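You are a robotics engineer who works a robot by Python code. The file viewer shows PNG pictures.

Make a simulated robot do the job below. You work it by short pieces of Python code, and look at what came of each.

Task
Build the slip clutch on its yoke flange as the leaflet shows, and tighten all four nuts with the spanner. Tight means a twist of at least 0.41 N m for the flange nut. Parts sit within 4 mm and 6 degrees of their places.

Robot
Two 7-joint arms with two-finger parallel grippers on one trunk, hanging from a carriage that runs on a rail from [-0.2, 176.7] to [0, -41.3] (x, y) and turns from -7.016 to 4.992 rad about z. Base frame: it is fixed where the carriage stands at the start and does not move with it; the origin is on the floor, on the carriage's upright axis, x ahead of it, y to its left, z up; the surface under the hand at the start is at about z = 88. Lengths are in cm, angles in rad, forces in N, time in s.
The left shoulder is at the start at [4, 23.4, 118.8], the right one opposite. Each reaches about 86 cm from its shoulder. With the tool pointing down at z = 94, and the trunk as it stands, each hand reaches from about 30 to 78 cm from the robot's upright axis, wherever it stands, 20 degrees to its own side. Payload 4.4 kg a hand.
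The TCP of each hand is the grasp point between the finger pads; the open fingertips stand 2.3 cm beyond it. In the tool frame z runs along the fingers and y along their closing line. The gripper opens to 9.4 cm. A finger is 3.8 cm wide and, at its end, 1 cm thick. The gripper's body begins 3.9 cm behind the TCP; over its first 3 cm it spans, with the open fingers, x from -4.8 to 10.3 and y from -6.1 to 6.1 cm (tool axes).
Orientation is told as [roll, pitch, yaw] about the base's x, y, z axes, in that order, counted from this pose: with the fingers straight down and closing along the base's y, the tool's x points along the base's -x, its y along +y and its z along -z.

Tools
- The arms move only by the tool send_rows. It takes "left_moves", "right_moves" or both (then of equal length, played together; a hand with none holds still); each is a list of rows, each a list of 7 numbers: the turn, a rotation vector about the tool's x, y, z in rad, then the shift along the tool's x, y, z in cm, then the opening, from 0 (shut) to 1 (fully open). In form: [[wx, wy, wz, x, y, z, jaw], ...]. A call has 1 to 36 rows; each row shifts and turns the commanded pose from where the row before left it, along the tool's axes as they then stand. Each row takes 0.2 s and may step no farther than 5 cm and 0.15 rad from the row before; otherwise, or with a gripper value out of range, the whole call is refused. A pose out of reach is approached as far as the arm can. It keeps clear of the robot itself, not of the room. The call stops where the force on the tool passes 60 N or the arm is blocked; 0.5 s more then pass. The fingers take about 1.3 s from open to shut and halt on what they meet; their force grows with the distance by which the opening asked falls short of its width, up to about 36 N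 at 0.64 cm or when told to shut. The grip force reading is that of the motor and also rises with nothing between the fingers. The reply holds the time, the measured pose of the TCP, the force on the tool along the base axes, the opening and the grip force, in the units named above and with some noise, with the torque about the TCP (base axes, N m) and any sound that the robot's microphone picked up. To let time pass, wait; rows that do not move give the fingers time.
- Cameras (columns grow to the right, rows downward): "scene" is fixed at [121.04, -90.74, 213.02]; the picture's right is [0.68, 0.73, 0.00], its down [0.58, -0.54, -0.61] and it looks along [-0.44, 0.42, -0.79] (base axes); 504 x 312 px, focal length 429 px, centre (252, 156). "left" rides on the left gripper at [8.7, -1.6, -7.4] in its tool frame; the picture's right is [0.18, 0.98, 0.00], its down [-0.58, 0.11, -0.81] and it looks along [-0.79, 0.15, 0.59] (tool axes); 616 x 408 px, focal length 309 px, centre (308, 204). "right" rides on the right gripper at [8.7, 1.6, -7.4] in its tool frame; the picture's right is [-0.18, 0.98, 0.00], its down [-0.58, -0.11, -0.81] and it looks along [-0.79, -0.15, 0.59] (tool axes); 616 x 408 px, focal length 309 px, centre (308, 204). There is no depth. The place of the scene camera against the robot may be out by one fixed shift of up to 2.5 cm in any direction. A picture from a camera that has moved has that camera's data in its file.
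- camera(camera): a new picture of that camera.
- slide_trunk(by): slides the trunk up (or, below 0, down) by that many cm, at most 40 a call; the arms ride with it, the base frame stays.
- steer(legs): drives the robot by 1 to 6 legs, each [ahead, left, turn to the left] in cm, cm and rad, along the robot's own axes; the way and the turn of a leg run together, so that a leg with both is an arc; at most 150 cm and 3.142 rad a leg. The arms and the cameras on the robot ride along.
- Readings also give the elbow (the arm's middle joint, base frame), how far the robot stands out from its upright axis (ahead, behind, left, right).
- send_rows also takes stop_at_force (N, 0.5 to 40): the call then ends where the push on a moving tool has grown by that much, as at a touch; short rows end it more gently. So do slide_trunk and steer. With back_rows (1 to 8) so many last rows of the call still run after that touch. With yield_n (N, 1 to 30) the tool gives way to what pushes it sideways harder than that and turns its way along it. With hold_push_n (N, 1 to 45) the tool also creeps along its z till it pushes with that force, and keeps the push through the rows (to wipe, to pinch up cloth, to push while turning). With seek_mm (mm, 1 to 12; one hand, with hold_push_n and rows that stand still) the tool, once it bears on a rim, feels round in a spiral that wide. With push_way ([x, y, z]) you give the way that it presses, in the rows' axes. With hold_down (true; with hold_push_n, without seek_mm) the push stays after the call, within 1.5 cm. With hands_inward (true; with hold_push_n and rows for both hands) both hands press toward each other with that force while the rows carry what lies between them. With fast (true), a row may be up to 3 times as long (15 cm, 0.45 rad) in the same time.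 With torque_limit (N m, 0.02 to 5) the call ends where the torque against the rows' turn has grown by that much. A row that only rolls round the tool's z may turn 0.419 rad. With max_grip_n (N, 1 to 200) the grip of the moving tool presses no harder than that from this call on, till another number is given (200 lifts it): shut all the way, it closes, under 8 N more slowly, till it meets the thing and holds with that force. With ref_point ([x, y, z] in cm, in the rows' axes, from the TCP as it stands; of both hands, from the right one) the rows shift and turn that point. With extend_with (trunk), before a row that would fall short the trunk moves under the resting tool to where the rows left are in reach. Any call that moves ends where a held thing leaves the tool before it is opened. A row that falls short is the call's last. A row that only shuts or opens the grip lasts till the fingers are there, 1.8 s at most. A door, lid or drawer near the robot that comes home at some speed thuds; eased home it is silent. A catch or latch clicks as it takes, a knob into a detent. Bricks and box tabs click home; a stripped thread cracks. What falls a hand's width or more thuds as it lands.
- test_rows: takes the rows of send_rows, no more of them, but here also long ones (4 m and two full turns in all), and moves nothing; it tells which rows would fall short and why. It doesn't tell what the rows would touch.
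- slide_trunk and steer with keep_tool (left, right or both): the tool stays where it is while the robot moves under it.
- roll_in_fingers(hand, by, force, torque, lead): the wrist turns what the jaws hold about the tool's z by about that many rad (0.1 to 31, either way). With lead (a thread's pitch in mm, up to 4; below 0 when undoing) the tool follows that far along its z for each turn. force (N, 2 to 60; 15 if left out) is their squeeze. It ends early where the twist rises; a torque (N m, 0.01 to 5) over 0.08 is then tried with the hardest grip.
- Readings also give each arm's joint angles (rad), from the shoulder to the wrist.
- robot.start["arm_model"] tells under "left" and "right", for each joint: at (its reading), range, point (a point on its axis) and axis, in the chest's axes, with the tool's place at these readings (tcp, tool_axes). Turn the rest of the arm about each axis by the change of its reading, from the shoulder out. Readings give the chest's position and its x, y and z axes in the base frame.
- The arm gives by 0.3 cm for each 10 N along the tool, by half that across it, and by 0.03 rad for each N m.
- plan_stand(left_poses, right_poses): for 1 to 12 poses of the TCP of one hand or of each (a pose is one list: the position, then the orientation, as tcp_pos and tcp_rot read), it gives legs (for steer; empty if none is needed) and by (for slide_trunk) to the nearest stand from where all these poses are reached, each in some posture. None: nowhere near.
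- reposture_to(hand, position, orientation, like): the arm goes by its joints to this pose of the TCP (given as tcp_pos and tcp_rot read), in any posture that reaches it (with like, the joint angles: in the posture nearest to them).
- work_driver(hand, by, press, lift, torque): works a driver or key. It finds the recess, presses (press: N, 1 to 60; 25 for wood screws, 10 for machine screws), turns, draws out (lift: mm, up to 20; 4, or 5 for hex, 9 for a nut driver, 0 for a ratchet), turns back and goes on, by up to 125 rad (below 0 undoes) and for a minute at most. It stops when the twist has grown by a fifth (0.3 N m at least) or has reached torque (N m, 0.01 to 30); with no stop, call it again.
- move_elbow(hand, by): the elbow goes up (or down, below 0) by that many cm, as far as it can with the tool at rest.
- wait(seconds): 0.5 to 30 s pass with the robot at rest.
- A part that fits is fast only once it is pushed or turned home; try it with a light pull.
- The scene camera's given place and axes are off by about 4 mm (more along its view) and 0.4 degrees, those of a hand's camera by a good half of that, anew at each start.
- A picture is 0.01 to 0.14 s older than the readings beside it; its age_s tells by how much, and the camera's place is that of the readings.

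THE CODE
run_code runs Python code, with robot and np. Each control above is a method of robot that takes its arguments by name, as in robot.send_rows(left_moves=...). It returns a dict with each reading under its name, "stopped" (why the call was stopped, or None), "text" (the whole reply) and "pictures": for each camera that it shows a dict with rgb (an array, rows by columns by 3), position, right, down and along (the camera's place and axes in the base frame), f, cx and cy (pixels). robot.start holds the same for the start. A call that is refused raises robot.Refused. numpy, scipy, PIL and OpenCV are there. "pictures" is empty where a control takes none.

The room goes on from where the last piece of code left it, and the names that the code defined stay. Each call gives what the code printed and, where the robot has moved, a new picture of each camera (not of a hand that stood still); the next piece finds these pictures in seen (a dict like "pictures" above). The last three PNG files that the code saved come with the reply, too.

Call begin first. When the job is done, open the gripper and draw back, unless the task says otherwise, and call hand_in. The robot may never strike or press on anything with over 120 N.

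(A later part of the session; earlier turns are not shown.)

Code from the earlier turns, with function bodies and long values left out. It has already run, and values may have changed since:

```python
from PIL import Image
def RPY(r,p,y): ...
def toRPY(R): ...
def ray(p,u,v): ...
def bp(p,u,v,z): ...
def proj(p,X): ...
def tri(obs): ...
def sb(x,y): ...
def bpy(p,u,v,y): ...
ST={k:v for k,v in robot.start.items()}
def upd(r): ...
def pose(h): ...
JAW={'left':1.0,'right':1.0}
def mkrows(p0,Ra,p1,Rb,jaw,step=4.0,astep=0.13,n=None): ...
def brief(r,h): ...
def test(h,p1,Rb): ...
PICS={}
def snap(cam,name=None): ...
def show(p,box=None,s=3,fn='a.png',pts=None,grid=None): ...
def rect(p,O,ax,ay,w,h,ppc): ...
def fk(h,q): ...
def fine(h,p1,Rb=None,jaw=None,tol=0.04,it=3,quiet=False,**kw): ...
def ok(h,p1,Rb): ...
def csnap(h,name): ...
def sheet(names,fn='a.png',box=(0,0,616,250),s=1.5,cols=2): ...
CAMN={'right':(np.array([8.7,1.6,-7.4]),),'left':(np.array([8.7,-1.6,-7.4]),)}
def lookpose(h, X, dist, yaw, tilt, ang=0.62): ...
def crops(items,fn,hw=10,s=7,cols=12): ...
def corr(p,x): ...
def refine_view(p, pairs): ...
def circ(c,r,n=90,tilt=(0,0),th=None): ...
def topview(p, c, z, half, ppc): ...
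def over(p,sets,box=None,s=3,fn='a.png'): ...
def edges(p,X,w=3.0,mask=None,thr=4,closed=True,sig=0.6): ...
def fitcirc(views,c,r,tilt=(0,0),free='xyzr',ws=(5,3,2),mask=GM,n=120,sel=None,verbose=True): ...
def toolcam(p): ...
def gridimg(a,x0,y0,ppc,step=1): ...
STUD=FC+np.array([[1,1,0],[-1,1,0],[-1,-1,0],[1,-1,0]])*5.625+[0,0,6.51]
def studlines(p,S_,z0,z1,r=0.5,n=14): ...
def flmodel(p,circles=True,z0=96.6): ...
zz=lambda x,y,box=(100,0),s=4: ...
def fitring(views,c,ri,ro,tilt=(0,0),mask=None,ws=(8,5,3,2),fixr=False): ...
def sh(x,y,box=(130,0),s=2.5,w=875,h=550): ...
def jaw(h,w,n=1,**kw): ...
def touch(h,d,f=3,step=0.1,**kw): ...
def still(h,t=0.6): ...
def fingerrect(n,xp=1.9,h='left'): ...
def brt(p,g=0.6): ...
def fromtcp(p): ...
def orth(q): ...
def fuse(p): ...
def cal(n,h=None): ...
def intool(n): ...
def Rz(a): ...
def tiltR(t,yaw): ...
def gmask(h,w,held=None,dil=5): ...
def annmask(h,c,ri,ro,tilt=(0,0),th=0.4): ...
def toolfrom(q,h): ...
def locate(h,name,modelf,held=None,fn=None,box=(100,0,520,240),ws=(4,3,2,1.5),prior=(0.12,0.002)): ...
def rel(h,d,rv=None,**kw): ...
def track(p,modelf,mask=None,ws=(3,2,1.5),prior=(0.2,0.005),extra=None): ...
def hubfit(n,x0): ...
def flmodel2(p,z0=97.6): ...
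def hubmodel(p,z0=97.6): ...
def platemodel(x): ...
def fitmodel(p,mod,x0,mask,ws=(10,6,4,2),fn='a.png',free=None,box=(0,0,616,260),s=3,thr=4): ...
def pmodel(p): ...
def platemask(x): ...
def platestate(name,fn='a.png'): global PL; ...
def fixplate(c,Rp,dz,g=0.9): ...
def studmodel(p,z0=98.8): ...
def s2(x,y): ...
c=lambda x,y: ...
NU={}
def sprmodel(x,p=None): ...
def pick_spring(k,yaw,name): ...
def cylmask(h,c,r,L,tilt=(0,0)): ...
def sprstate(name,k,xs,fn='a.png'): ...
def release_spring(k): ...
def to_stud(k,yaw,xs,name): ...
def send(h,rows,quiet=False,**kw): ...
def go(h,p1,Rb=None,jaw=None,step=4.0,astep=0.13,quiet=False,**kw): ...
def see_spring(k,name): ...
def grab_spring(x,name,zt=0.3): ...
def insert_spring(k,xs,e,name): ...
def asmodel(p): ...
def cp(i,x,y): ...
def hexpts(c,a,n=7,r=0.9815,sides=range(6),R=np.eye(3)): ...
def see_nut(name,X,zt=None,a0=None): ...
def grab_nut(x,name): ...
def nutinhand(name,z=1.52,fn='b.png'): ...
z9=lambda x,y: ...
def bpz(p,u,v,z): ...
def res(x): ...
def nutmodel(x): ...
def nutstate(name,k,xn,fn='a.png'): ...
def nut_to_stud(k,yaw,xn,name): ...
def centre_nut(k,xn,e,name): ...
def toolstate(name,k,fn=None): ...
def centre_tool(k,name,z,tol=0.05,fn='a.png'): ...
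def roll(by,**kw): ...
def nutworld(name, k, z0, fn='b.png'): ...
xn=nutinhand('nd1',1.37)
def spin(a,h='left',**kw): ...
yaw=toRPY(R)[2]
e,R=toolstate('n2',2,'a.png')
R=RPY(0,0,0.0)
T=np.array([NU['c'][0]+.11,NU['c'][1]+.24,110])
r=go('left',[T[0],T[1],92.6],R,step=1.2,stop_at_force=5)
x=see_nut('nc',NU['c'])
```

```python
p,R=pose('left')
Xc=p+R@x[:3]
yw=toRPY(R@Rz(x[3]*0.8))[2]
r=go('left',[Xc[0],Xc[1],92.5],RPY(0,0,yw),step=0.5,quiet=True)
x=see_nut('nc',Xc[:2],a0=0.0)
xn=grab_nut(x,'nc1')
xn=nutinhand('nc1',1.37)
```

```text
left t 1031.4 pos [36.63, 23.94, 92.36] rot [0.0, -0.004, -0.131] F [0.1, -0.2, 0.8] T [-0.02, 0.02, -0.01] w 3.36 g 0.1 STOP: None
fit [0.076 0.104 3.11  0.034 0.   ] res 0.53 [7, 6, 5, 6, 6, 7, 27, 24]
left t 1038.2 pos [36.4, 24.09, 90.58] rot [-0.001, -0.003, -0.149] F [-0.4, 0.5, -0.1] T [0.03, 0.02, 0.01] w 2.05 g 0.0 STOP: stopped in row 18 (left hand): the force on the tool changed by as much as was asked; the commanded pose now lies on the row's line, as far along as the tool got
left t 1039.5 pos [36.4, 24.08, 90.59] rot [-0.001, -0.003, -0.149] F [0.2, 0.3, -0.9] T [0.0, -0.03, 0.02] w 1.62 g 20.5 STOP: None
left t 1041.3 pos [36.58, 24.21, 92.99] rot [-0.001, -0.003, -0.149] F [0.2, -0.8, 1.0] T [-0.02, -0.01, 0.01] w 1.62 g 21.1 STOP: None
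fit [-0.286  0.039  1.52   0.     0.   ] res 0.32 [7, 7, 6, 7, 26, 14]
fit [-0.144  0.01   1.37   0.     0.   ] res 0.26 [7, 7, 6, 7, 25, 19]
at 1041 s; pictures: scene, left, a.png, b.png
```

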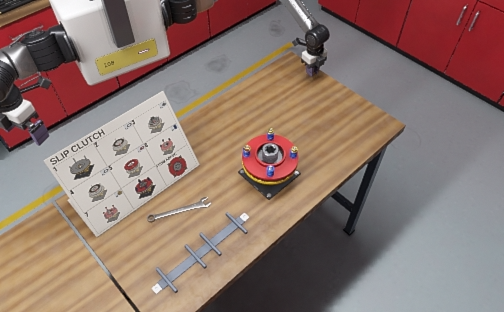

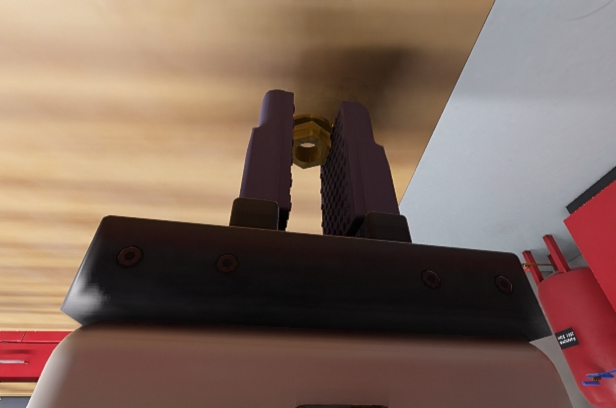

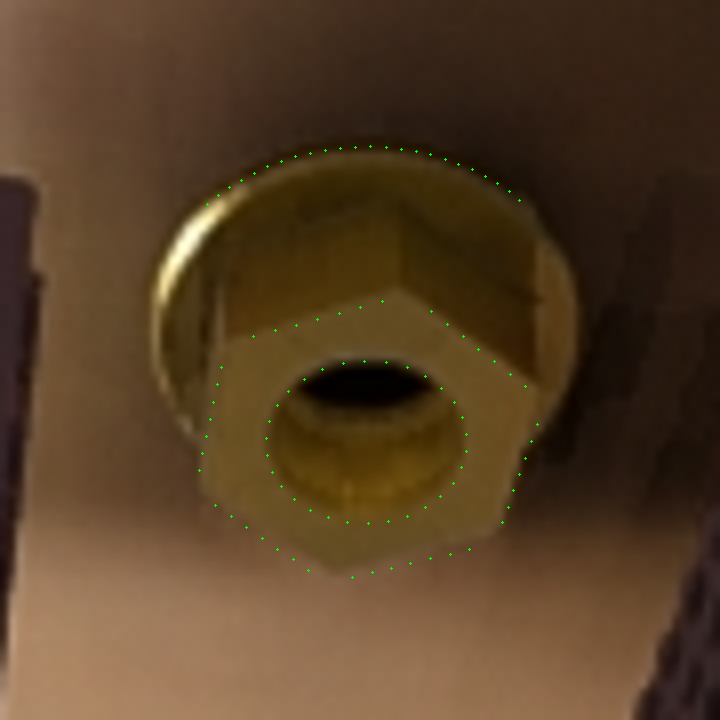

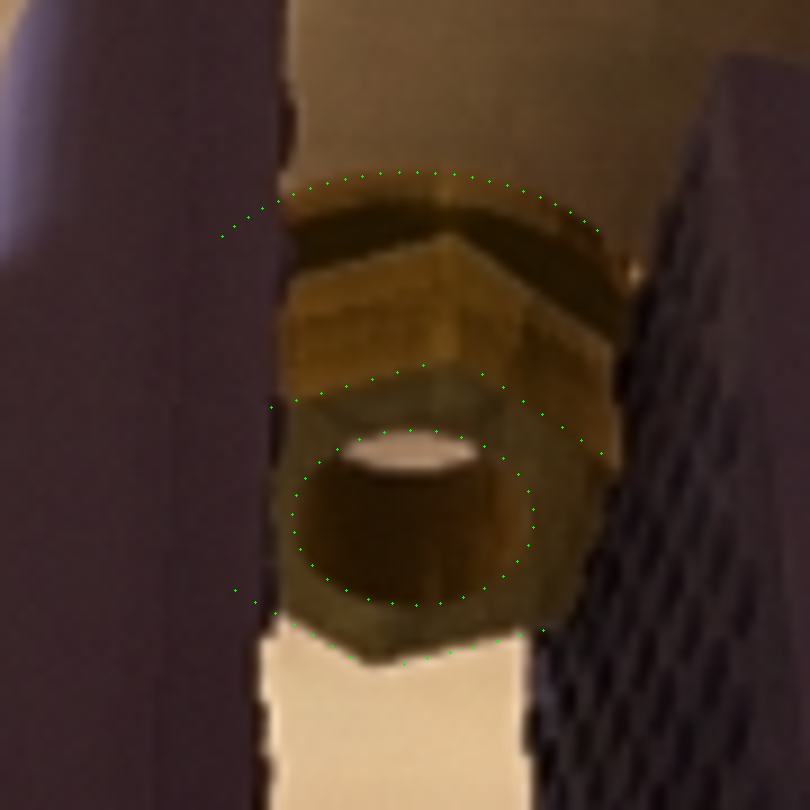

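```python
p,R=pose('left'); r=go('left',[p[0]+3,p[1]-2,110],quiet=True)
r=go('left',[58,-8,110],RPY(0,0,0.5),quiet=True)
print(ok('left',np.array([65.6,-29.9,109]),RPY(0,0,1.55)))
e,R=nut_to_stud(3,1.55,xn,'n3')
print(ST['left_elbow'])
```

```text
True
left t 1049.0 pos [65.66, -30.04, 106.59] rot [0.004, 0.0, 1.55] F [-0.6, -0.1, -1.0] T [0.0, 0.02, 0.0] w 1.61 g 20.8 STOP: None
[1.522, 0.597, -1.662, 1.335, 1.562, -1.447, 2.487]
n3 tool(vis) [ 65.698 -30.244 106.222] rpy [0.003 0.001 1.547] read [ 65.76 -30.09 106.55] res 0.22 n 149
nut bottom - stud tip [ 0.139 -0.036  1.072] tool axis [-0.003 -0.    -1.   ] F [0.5, 0.6, -0.3]
[44.19, -6.09, 127.12]
at 1049 s; pictures: scene, left, a.png
```

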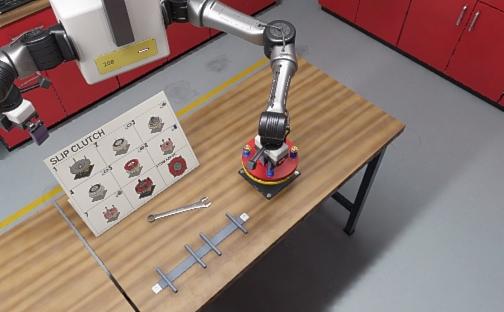

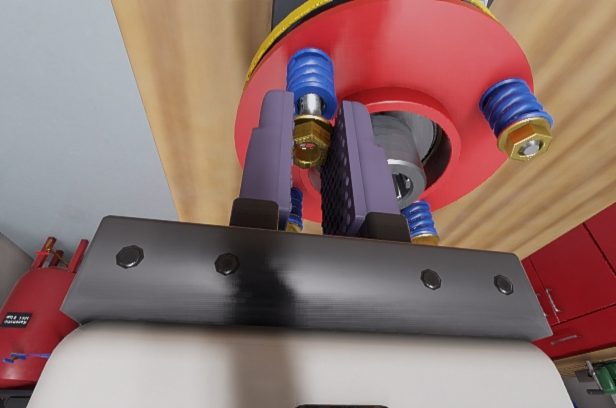

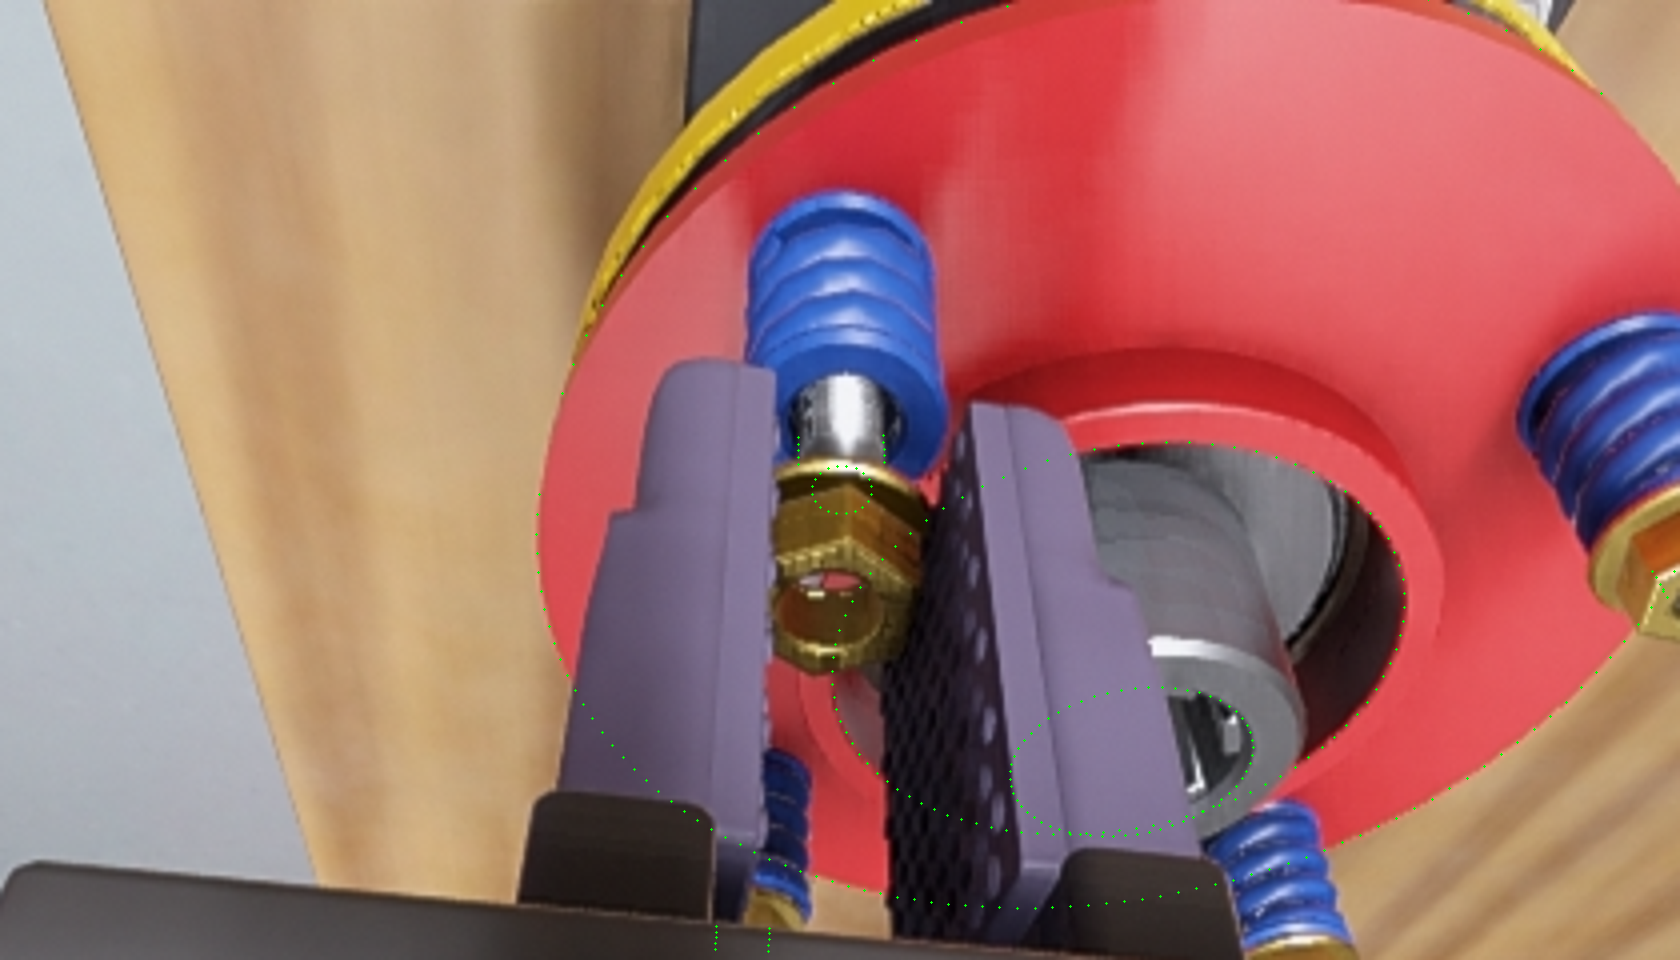

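```python
e,R=centre_nut(3,xn,e,'n3')
```

```text
n3 tool(vis) [ 65.654 -30.208 105.858] rpy [0.002 0.    1.548] read [ 65.56 -30.07 106.19] res 0.23 n 152
nut bottom - stud tip [ 0.098 -0.     0.708] tool axis [-0.002 -0.    -1.   ] F [0.5, -0.5, -0.1]
n3 tool(vis) [ 65.503 -30.212 105.512] rpy [ 0.003 -0.     1.548] read [ 65.37 -30.2  105.73] res 0.25 n 155
nut bottom - stud tip [-0.055 -0.002  0.362] tool axis [-0.003  0.    -1.   ] F [-0.5, 0.8, 0.1]
n3 tool(vis) [ 65.499 -30.202 105.419] rpy [0.002 0.    1.55 ] read [ 65.48 -30.03 105.69] res 0.25 n 152
nut bottom - stud tip [-0.058  0.006  0.269] tool axis [-0.002 -0.    -1.   ] F [0.5, 0.6, -1.0]
n3 tool(vis) [ 65.571 -30.136 105.411] rpy [0.002 0.    1.548] read [ 65.55 -29.99 105.78] res 0.23 n 150
nut bottom - stud tip [0.014 0.072 0.261] tool axis [-0.002 -0.    -1.   ] F [0.4, 0.3, -0.5]
n3 tool(vis) [ 65.64  -30.206 105.309] rpy [0.002 0.001 1.549] read [ 65.69 -30.08 105.51] res 0.24 n 154
nut bottom - stud tip [0.084 0.001 0.159] tool axis [-0.002 -0.001 -1.   ] F [0.8, -0.5, 0.5]
left t 1058.0 pos [65.5, -30.12, 104.96] rot [-0.003, 0.001, 1.548] F [-2.5, -1.3, 0.0] T [0.02, 0.09, -0.02] w 1.61 g 20.8 STOP: stopped in row 16 (left hand): the force on the tool changed by as much as was asked; the commanded pose now lies on the row's line, as far along as the tool got
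n3 tool(vis) [ 65.532 -30.17  104.741] rpy [-0.004 -0.001  1.549] read [ 65.5  -30.12 104.96] res 0.24 n 158
nut bottom - stud tip [-0.012  0.041 -0.409] tool axis [ 0.004  0.001 -1.   ] F [-3.4, -0.7, 1.2]
at 1058 s; pictures: scene, left, a.png
```

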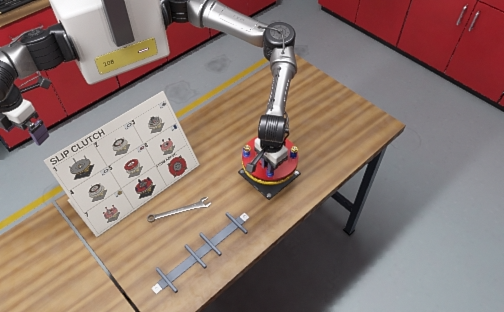

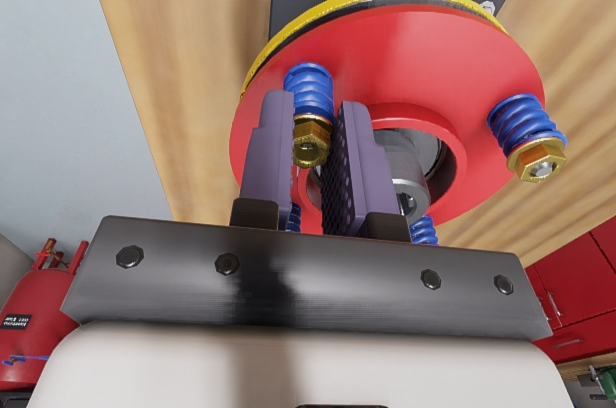

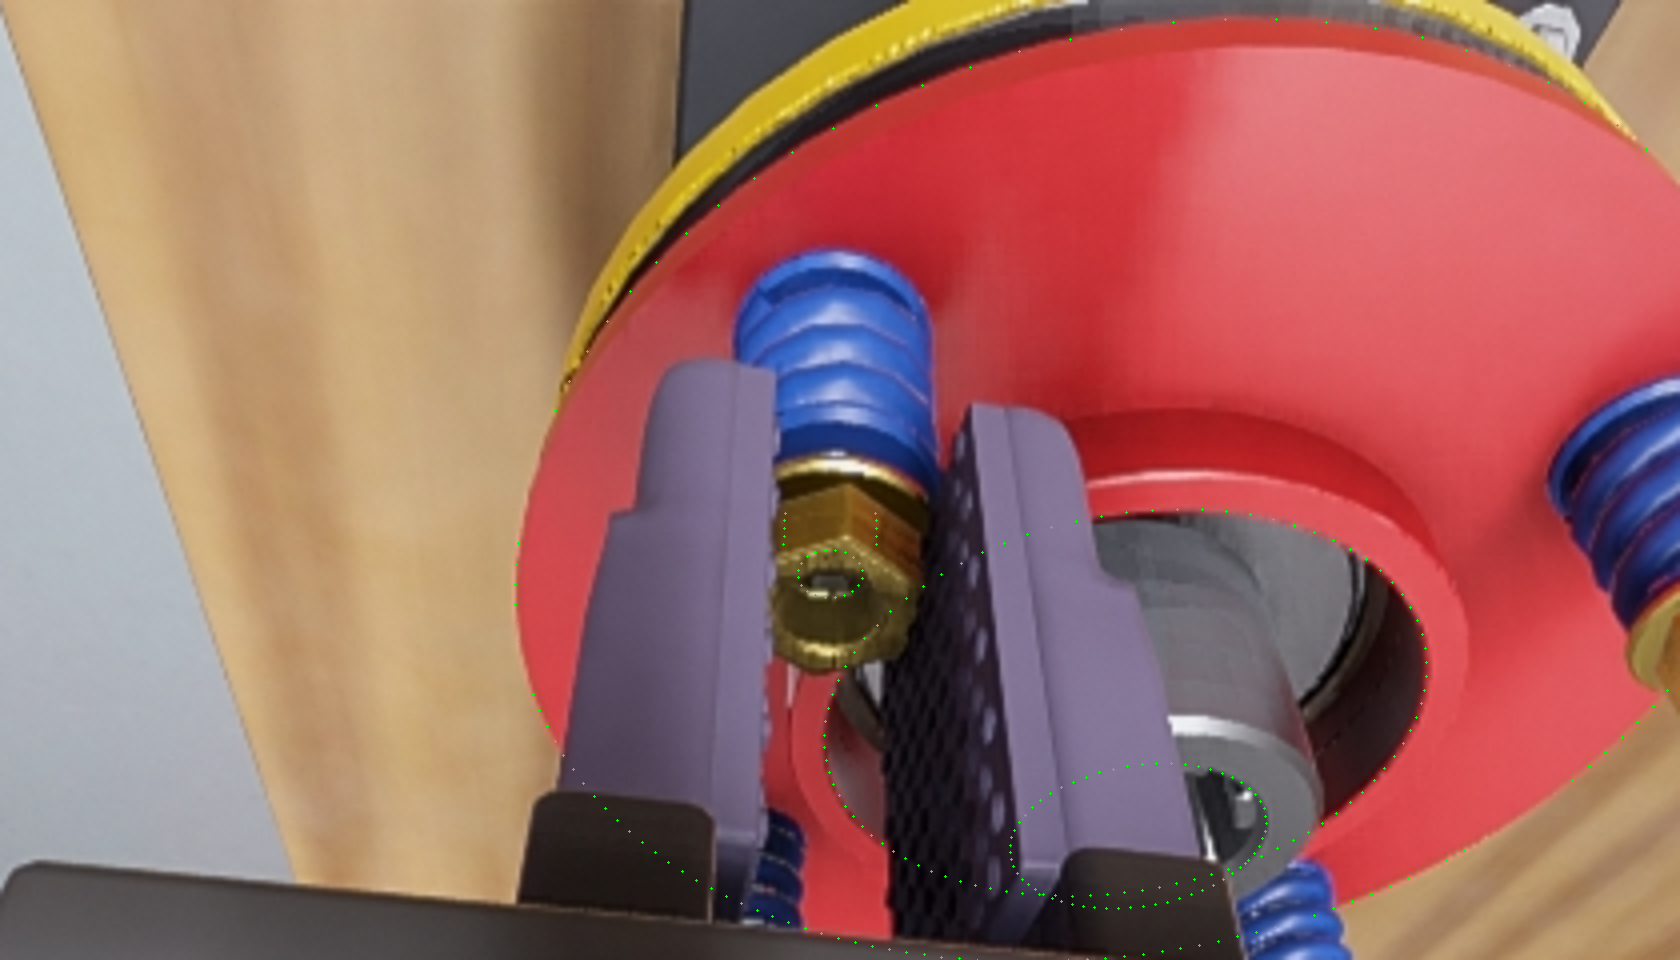

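```python
p,R=pose('left')
d=R.T@np.array([-0.07,-0.02,0])
r=send('left',[[0,0,0,*map(float,d),0]]+[[0,0,0,0,0,0,0]]*2)
r=send('left',[[0,0,0,0,0,0,0]]*2+[[0,0,2.094/16,0,0,0,0]]*16,hold_push_n=4,torque_limit=0.15,ref_point=[float(xn[0]),0,0])
e,R=nutstate('n3',3,xn,None)
assert not r['stopped'] and e[2]<-0.3
r=jaw('left',2.7,3,quiet=True)
r=rel('left',[0,0,0.2],quiet=True)
r=go('left',STUD[3]+[0.0,0.05,2.22],RPY(0,0,1.55))
e=centre_tool(3,'n3',2.0)
r=roll(20,force=12,lead=1.5,torque=0.07)
print(r['left_elbow'])
e,R=toolstate('n3',3,'a.png')
x=nutworld('n3',3,102.9)
```

```text
left t 1059.2 pos [65.5, -30.12, 104.96] rot [-0.003, 0.001, 1.548] F [-2.2, -2.0, 0.6] T [0.0, 0.09, 0.01] w 1.61 g 20.8 STOP: None
left t 1063.2 pos [65.26, -29.76, 104.92] rot [-0.001, 0.0, -0.541] F [-4.2, 4.5, 4.1] T [0.14, 0.08, -0.01] w 1.61 g 21.0 STOP: None
n3 tool(vis) [ 65.381 -29.946 104.807] rpy [-0.002 -0.003 -0.538] read [ 65.26 -29.76 104.92] res 0.19 n 53
nut bottom - stud tip [-0.047  0.037 -0.343] tool axis [ 0.002 -0.004 -1.   ] F [-6.1, 3.1, 4.0]
left t 1070.1 pos [65.46, -30.03, 104.84] rot [0.0, 0.001, 1.548] F [0.5, 0.6, 0.7] T [0.0, -0.01, 0.0] w 2.7 g 0.0 STOP: None
n3 tool(vis) [ 65.495 -30.021 104.617] rpy [-0.001 -0.     1.546] read [ 65.45 -30.01 104.84] res 0.22 n 133
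  tool - stud tip [-0.06   0.044  1.777] axis [ 0.001  0.    -1.   ] j7 2.484
n3 tool(vis) [ 65.58  -30.086 104.72 ] rpy [-0.001  0.     1.545] read [ 65.66 -29.92 105.03] res 0.23 n 135
  tool - stud tip [ 0.025 -0.021  1.88 ] axis [ 0.001 -0.    -1.   ] j7 2.482
n3 tool(vis) [ 65.584 -30.092 104.832] rpy [-0.001 -0.001  1.545] read [ 65.63 -30.   105.15] res 0.22 n 134
  tool - stud tip [ 0.029 -0.027  1.992] axis [ 0.001  0.001 -1.   ] j7 2.482
left t 1132.4 pos [65.51, -29.77, 104.71] rot [-0.002, -0.01, -2.758] F [0.4, 0.5, -0.6] T [0.03, 0.0, -0.02] w 2.68 g 0.0 STOP: None
['fingers rolled: 20.001', 'strokes: 7'] [1.129, 0.529, -1.018, 1.333, 1.129, -1.772, -1.908]
[42.08, -7.37, 115.67]
n3 tool(vis) [ 65.418 -30.144 104.419] rpy [-0.001 -0.009 -2.758] read [ 65.51 -29.76 104.72] res 0.19 n 155
  tool - stud tip [-0.137 -0.079  1.579] axis [-0.008 -0.002 -1.   ] j7 -1.908
fit [102.839   0.394   0.      0.   ] res 0.27 [5, 7, 7, 7, 6, 6, 20]
nut top z 102.839 corner angle 22.6
at 1133 s; pictures: scene, left, a.png, b.png
```

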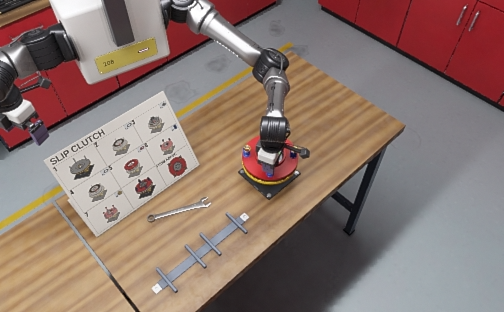

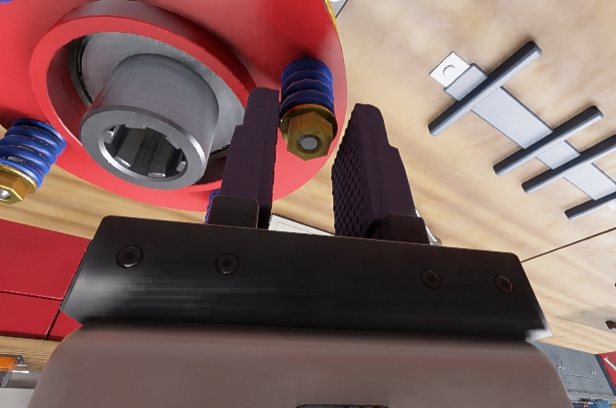

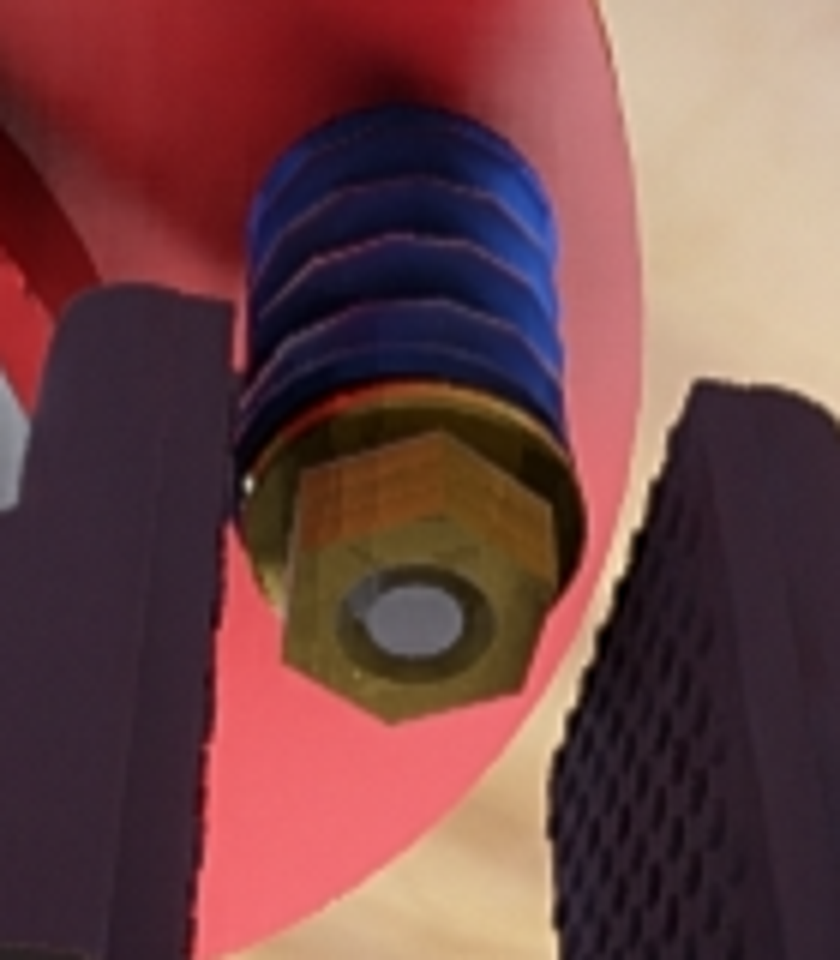

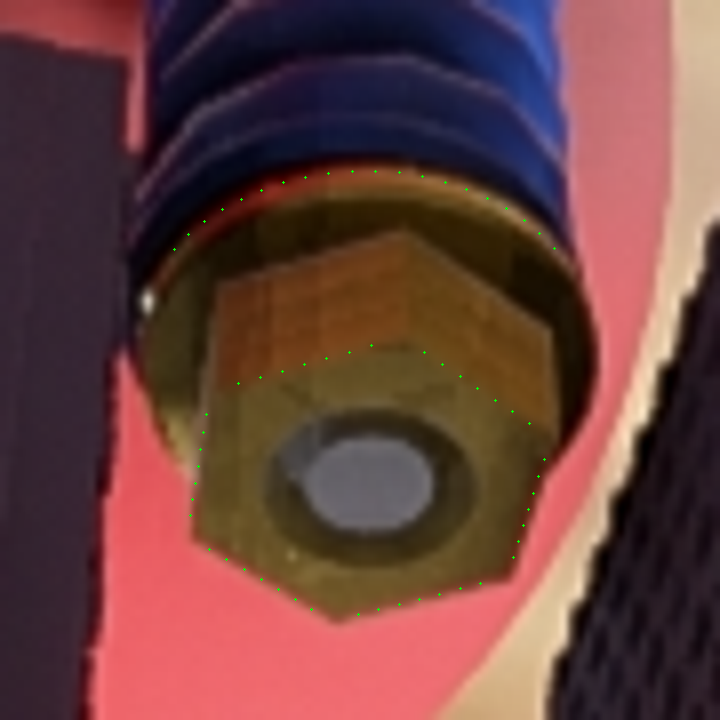

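```python
r=upd(robot.move_elbow(hand='left',by=11)); print(r['left_elbow'],r['left_joint angles'])
r=rel('left',[0,0,1.2],quiet=True)
r=spin(-4*np.pi/3)
p,R=pose('left'); yaw=toRPY(R)[2]; print(yaw)
r=go('left',STUD[3]+[0.02,0.08,2.6],RPY(0,0,yaw),quiet=True)
r=go('left',STUD[3]+[0.02,0.08,1.8],RPY(0,0,yaw),quiet=True,step=0.4,stop_at_force=4)
e=centre_tool(3,'n3',1.52,tol=0.07)
r=roll(14,force=12,lead=1.5,torque=0.07)
print(r['left_elbow'])
e,R=toolstate('n3',3,'a.png')
x=nutworld('n3',3,102.7)
```

```text
[44.02, -5.98, 126.2] [1.501, 0.599, -1.686, 1.332, 1.56, -1.408, -1.826]
1.4319999999999995
n3 tool(vis) [ 65.587 -30.167 104.333] rpy [-0.001 -0.002  1.428] read [ 65.53 -30.13 104.59] res 0.25 n 133
  tool - stud tip [ 0.032 -0.102  1.493] axis [ 0.002  0.002 -1.   ] j7 2.37
n3 tool(vis) [ 65.513 -30.087 104.331] rpy [-0.001 -0.002  1.426] read [ 65.56 -29.97 104.58] res 0.24 n 137
  tool - stud tip [-0.042 -0.022  1.491] axis [ 0.001  0.002 -1.   ] j7 2.37
left t 1168.0 pos [65.56, -29.87, 104.57] rot [-0.002, -0.002, -1.31] F [0.3, -0.1, 0.2] T [0.01, -0.01, 0.03] w 2.68 g 0.1 STOP: the twist at the wrist rose to the torque asked for
['fingers rolled: 6.737', 'strokes: 4', 'stopped: the twist at the wrist rose to the torque asked for'] [1.262, 0.579, -1.272, 1.332, 1.295, -1.627, -0.407]
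[43.17, -5.84, 119.75]
n3 tool(vis) [ 65.617 -30.169 104.359] rpy [-0.003 -0.004 -1.309] read [ 65.56 -29.87 104.58] res 0.13 n 49
  tool - stud tip [ 0.062 -0.104  1.519] axis [-0.002 -0.005 -1.   ] j7 -0.407
fit [102.669   0.78    0.      0.   ] res 0.26 [7, 6, 5, 7, 4, 2, 19]
nut top z 102.669 corner angle 44.7
at 1169 s; pictures: scene, left, a.png, b.png
```

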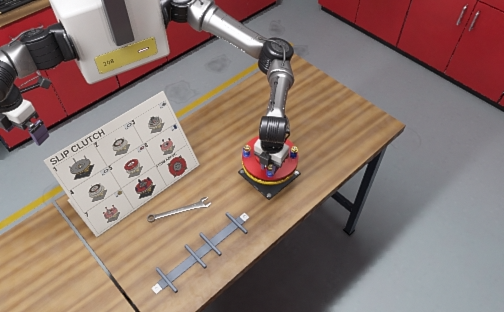

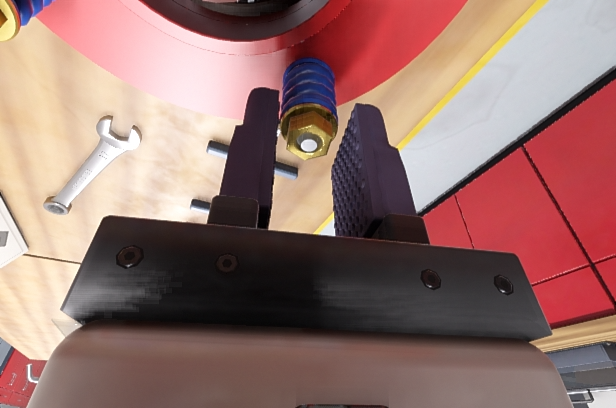

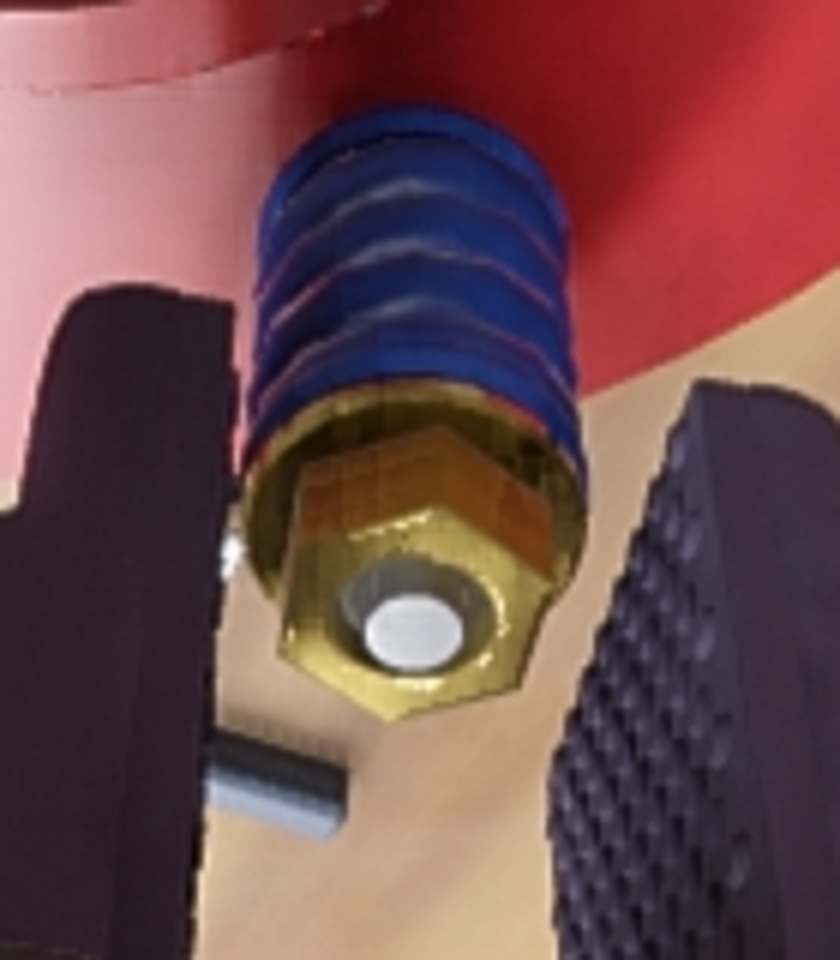

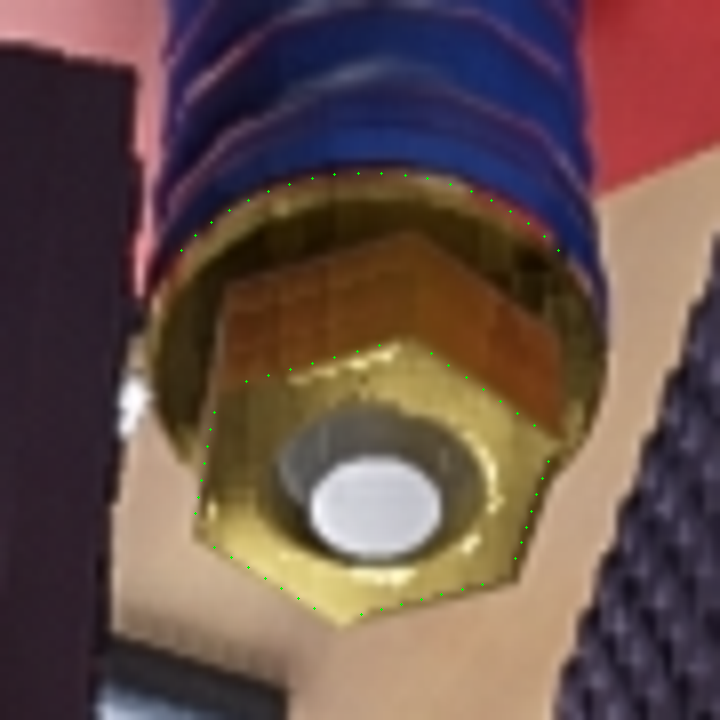

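```python
NA={0:2.0,1:23.0,2:55.6,3:45.0}
r=rel('left',[0,0,6],step=1.5,quiet=True)
r=upd(robot.move_elbow(hand='left',by=8)); print(r['left_elbow'],r['left_joint angles'])
SC=np.array([50.4,-57,88.3])
for yaw,tilt,dist in [(-2.0,0.3,22),(-2.0,0.6,22),(-3.14,0.5,20),(-3.14,0.2,20)]:
    p1,R1=lookpose('left',SC,dist,yaw,tilt,ang=0.5)
    print(yaw,tilt,p1.round(1),R1[:,2].round(2),(p1+R1@CAMN['left'][0]).round(1),ok('left',p1,R1))
```

```text
[43.99, -5.46, 130.45] [1.628, 0.606, -1.744, 1.358, 1.651, -1.445, -0.368]
-2.0 0.3 [ 50.  -58.7 100.2] [ 0.12  0.27 -0.96] [ 51.1 -52.5 109.9] True
-2.0 0.6 [ 48.5 -61.9  99.2] [ 0.23  0.51 -0.83] [ 48.3 -58.5 110.2] True
-3.14 0.5 [ 46.3 -57.5  97.6] [ 0.48  0.   -0.88] [ 50.4 -55.8 108.3] True
-3.14 0.2 [ 49.3 -57.5  98.4] [ 0.2   0.   -0.98] [ 56.3 -55.8 107.4] True
at 1171 s; pictures: scene, left
```

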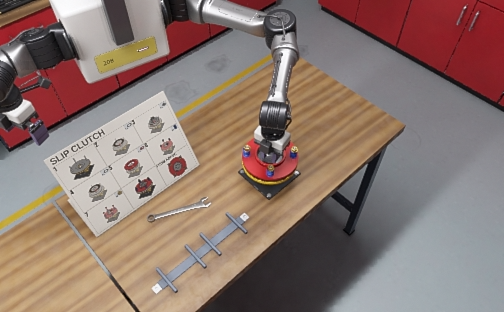

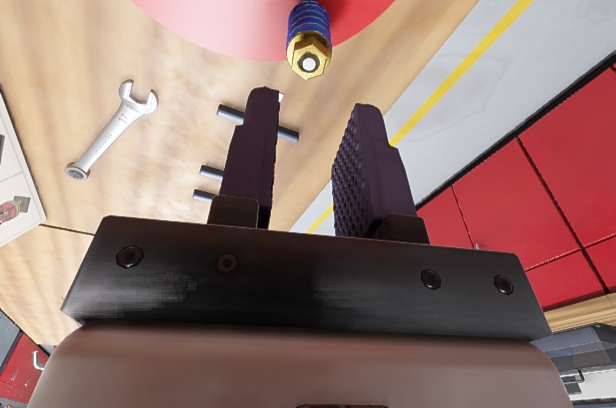

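```python
p1,R1=lookpose('left',SC,21,-3.45,0.15,ang=0.45); print(p1)
r=go('left',[56,-52,110],RPY(0,0,-2.6),jaw=1.0,quiet=True)
print(r['left_elbow'],r['left_joint angles'])
r=go('left',p1,R1,stop_at_force=8); still('left'); csnap('left','sp1')
print(r['left_elbow'],r['left_joint angles'])
show(PICS['sp1'],(100,0,520,240),4)
```

```text
[ 49.017 -57.088  99.745]
[46.08, -21.09, 130.15] [1.618, 0.187, -1.726, 1.349, 1.651, -1.44, -1.251]
left t 1179.5 pos [49.17, -57.11, 99.99] rot [0.004, 0.154, 2.834] F [1.1, 0.2, -0.7] T [-0.01, 0.0, -0.01] w 9.38 g 0.1 STOP: None
left t 1180.1 pos [49.15, -57.12, 99.98] rot [0.004, 0.152, 2.836] F [-0.4, -0.5, 1.1] T [0.0, 0.04, -0.02] w 9.38 g 0.1 STOP: None
[45.45, -24.62, 125.03] [1.491, 0.079, -1.84, 1.482, 1.356, -1.251, -1.785]
at 1180 s; pictures: scene, left, a.png
```

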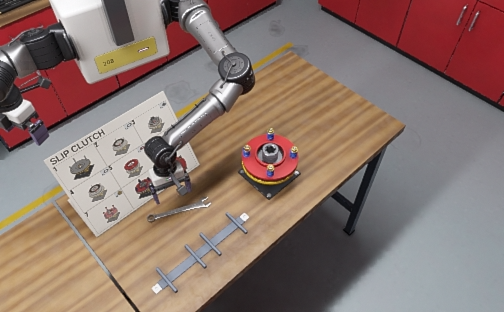

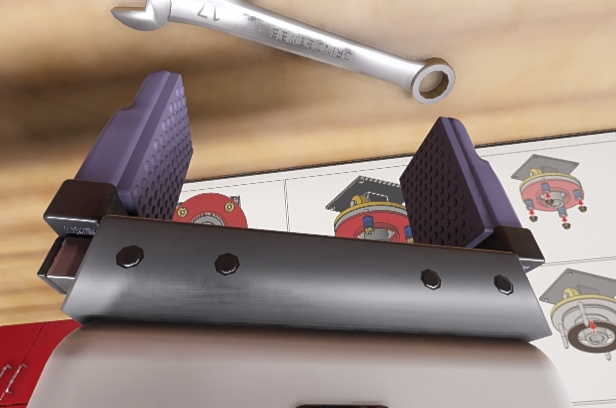

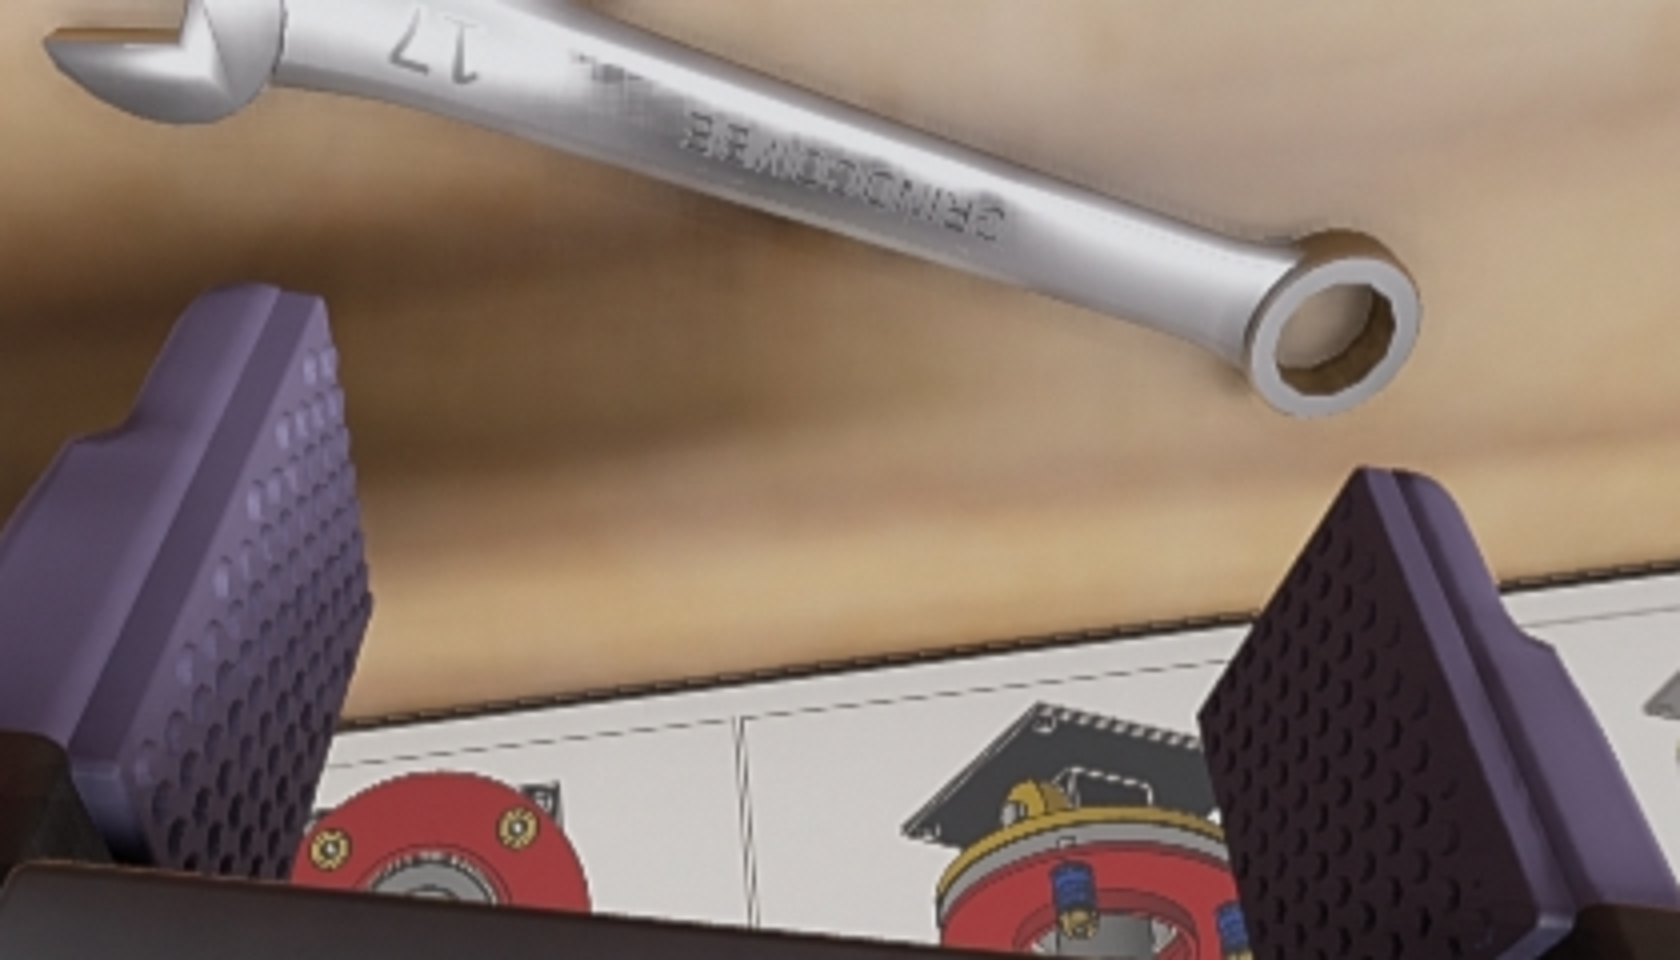

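```python
r=go('left',[53.5,-56.5,100],RPY(0,0.15,-3.5),stop_at_force=8,quiet=True); still('left'); csnap('left','sp2')
r=go('left',[57,-58,95.5],RPY(0,0.0,-3.5),stop_at_force=8,quiet=True); still('left'); csnap('left','sp3')
show(PICS['sp2'],(100,0,520,200),4,'a.png');show(PICS['sp3'],(60,40,560,260),3.4,'b.png')
```

```text
left t 1182.9 pos [53.62, -56.46, 99.81] rot [0.0, 0.154, 2.785] F [-0.3, -0.1, -0.2] T [-0.02, 0.0, -0.01] w 9.38 g 0.0 STOP: None
left t 1186.2 pos [56.97, -57.97, 95.72] rot [-0.006, 0.0, 2.779] F [-0.2, 0.3, -0.3] T [0.0, 0.01, -0.01] w 9.38 g 0.0 STOP: None
at 1186 s; pictures: scene, left, a.png, b.png
```

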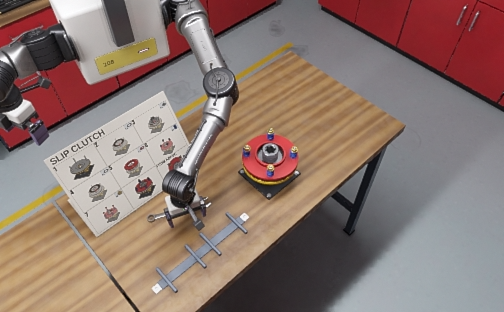

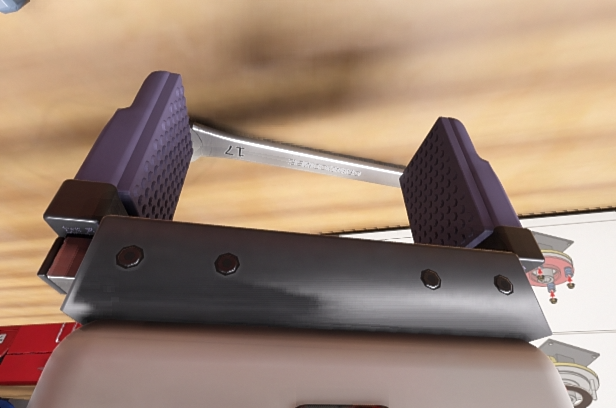

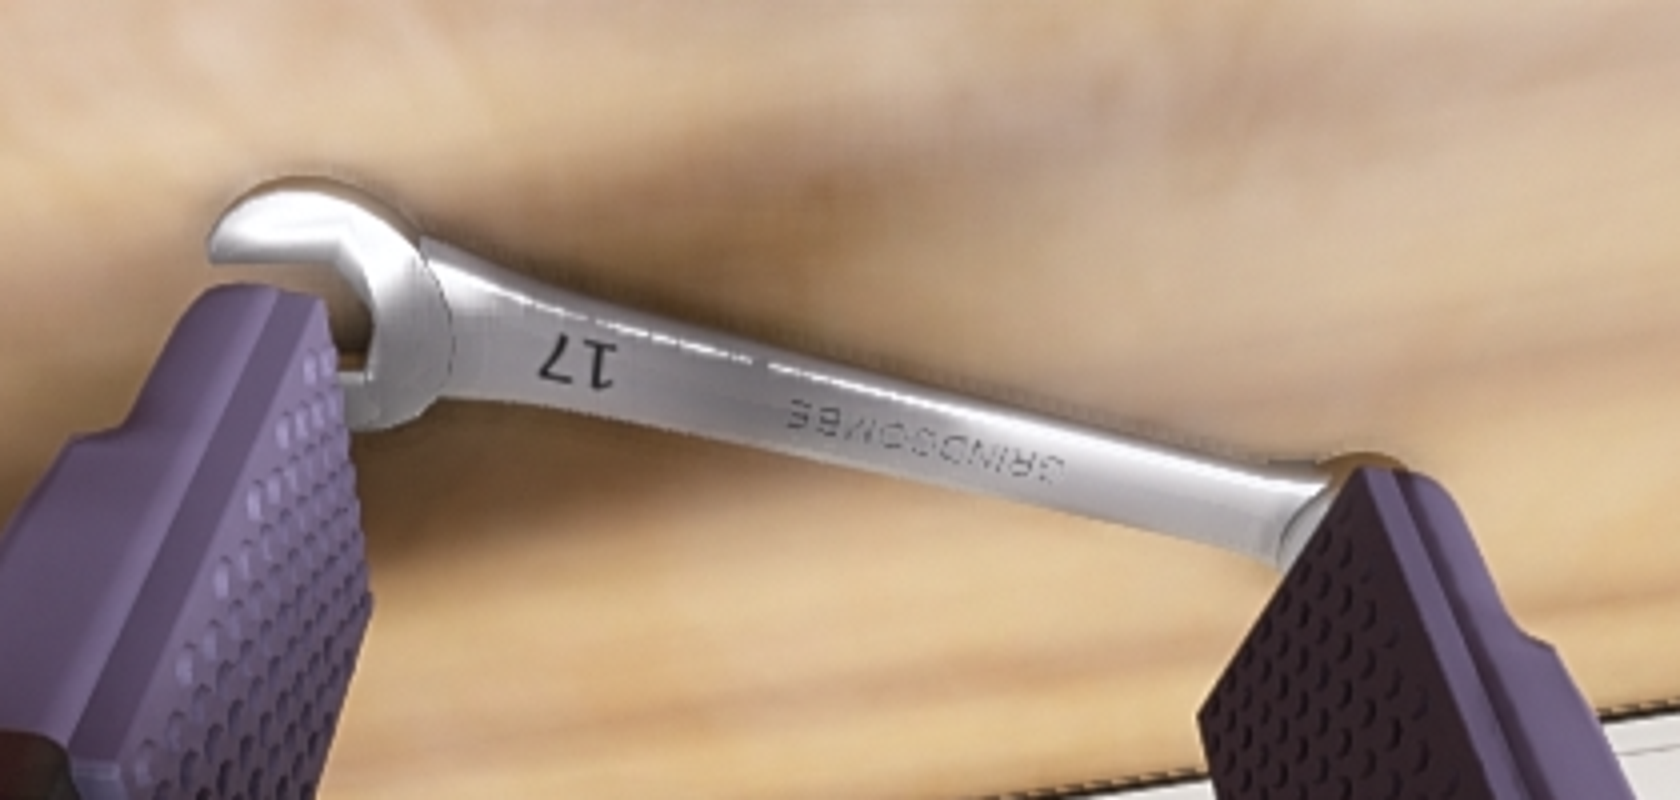

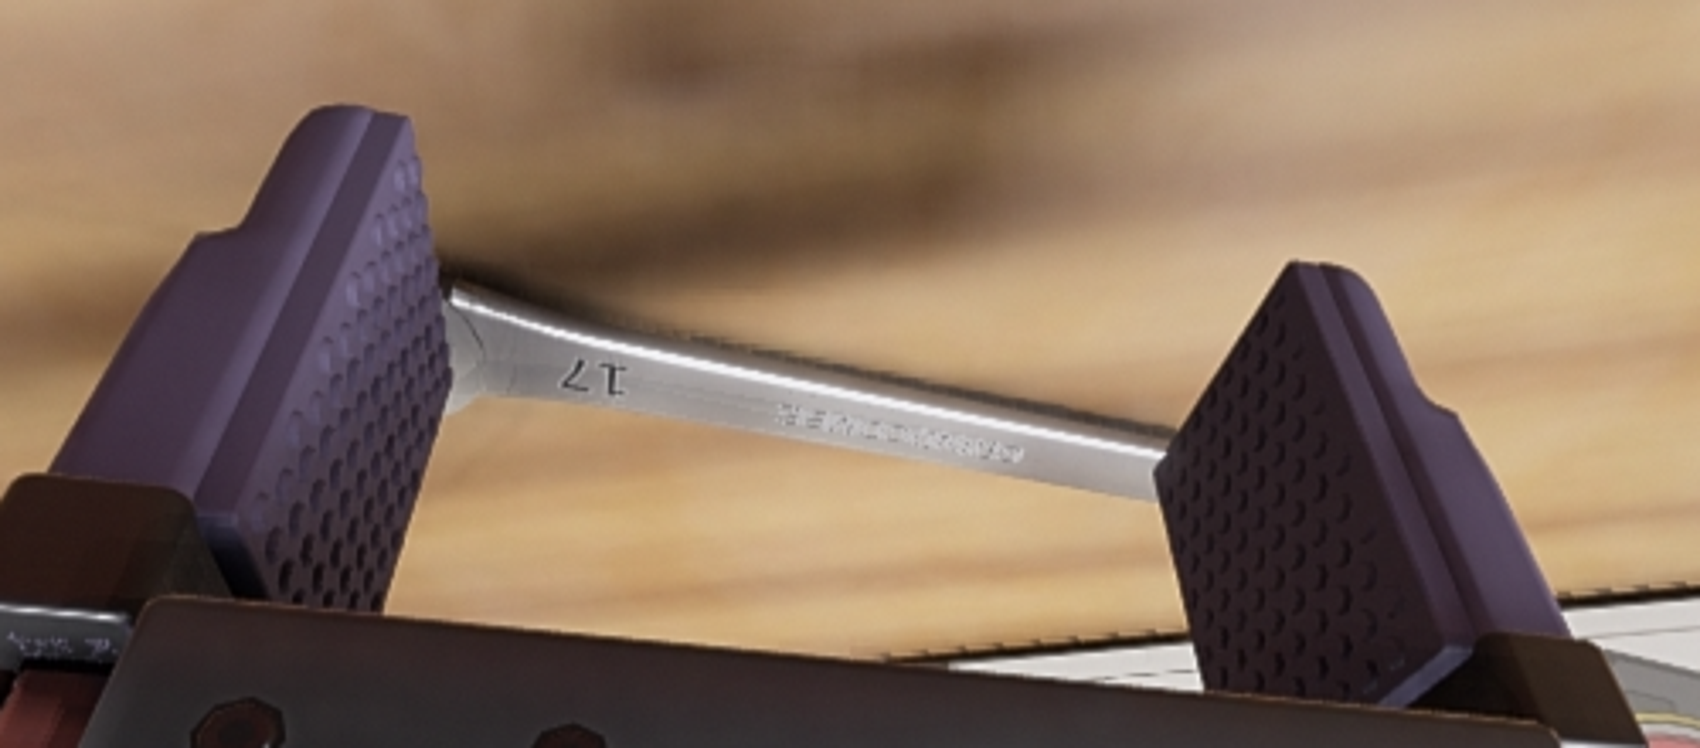

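```python
r=jaw('left',0.3,1,quiet=True); still('left'); csnap('left','sp3')
r=go('left',[53.5,-56.5,100],RPY(0,0.15,-3.5),stop_at_force=8,quiet=True); still('left'); csnap('left','sp2')
show(PICS['sp2'],(100,0,520,200),4,'a.png');show(PICS['sp3'],(60,40,560,260),3.4,'b.png')
q=cal('sp2')
Image.fromarray(topview(q,[50.4,-57],88.6,12,50)).save('c.png')
```

```text
left t 1190.4 pos [56.97, -57.97, 95.72] rot [-0.006, 0.0, 2.779] F [0.3, 1.1, 0.0] T [0.0, 0.0, 0.0] w 0.27 g 0.1 STOP: None
left t 1193.7 pos [53.38, -56.58, 99.92] rot [0.001, 0.145, 2.785] F [0.4, 0.2, 0.3] T [0.02, 0.0, 0.0] w 0.27 g 0.0 STOP: None
at 1194 s; pictures: scene, left, a.png, b.png, c.png
```

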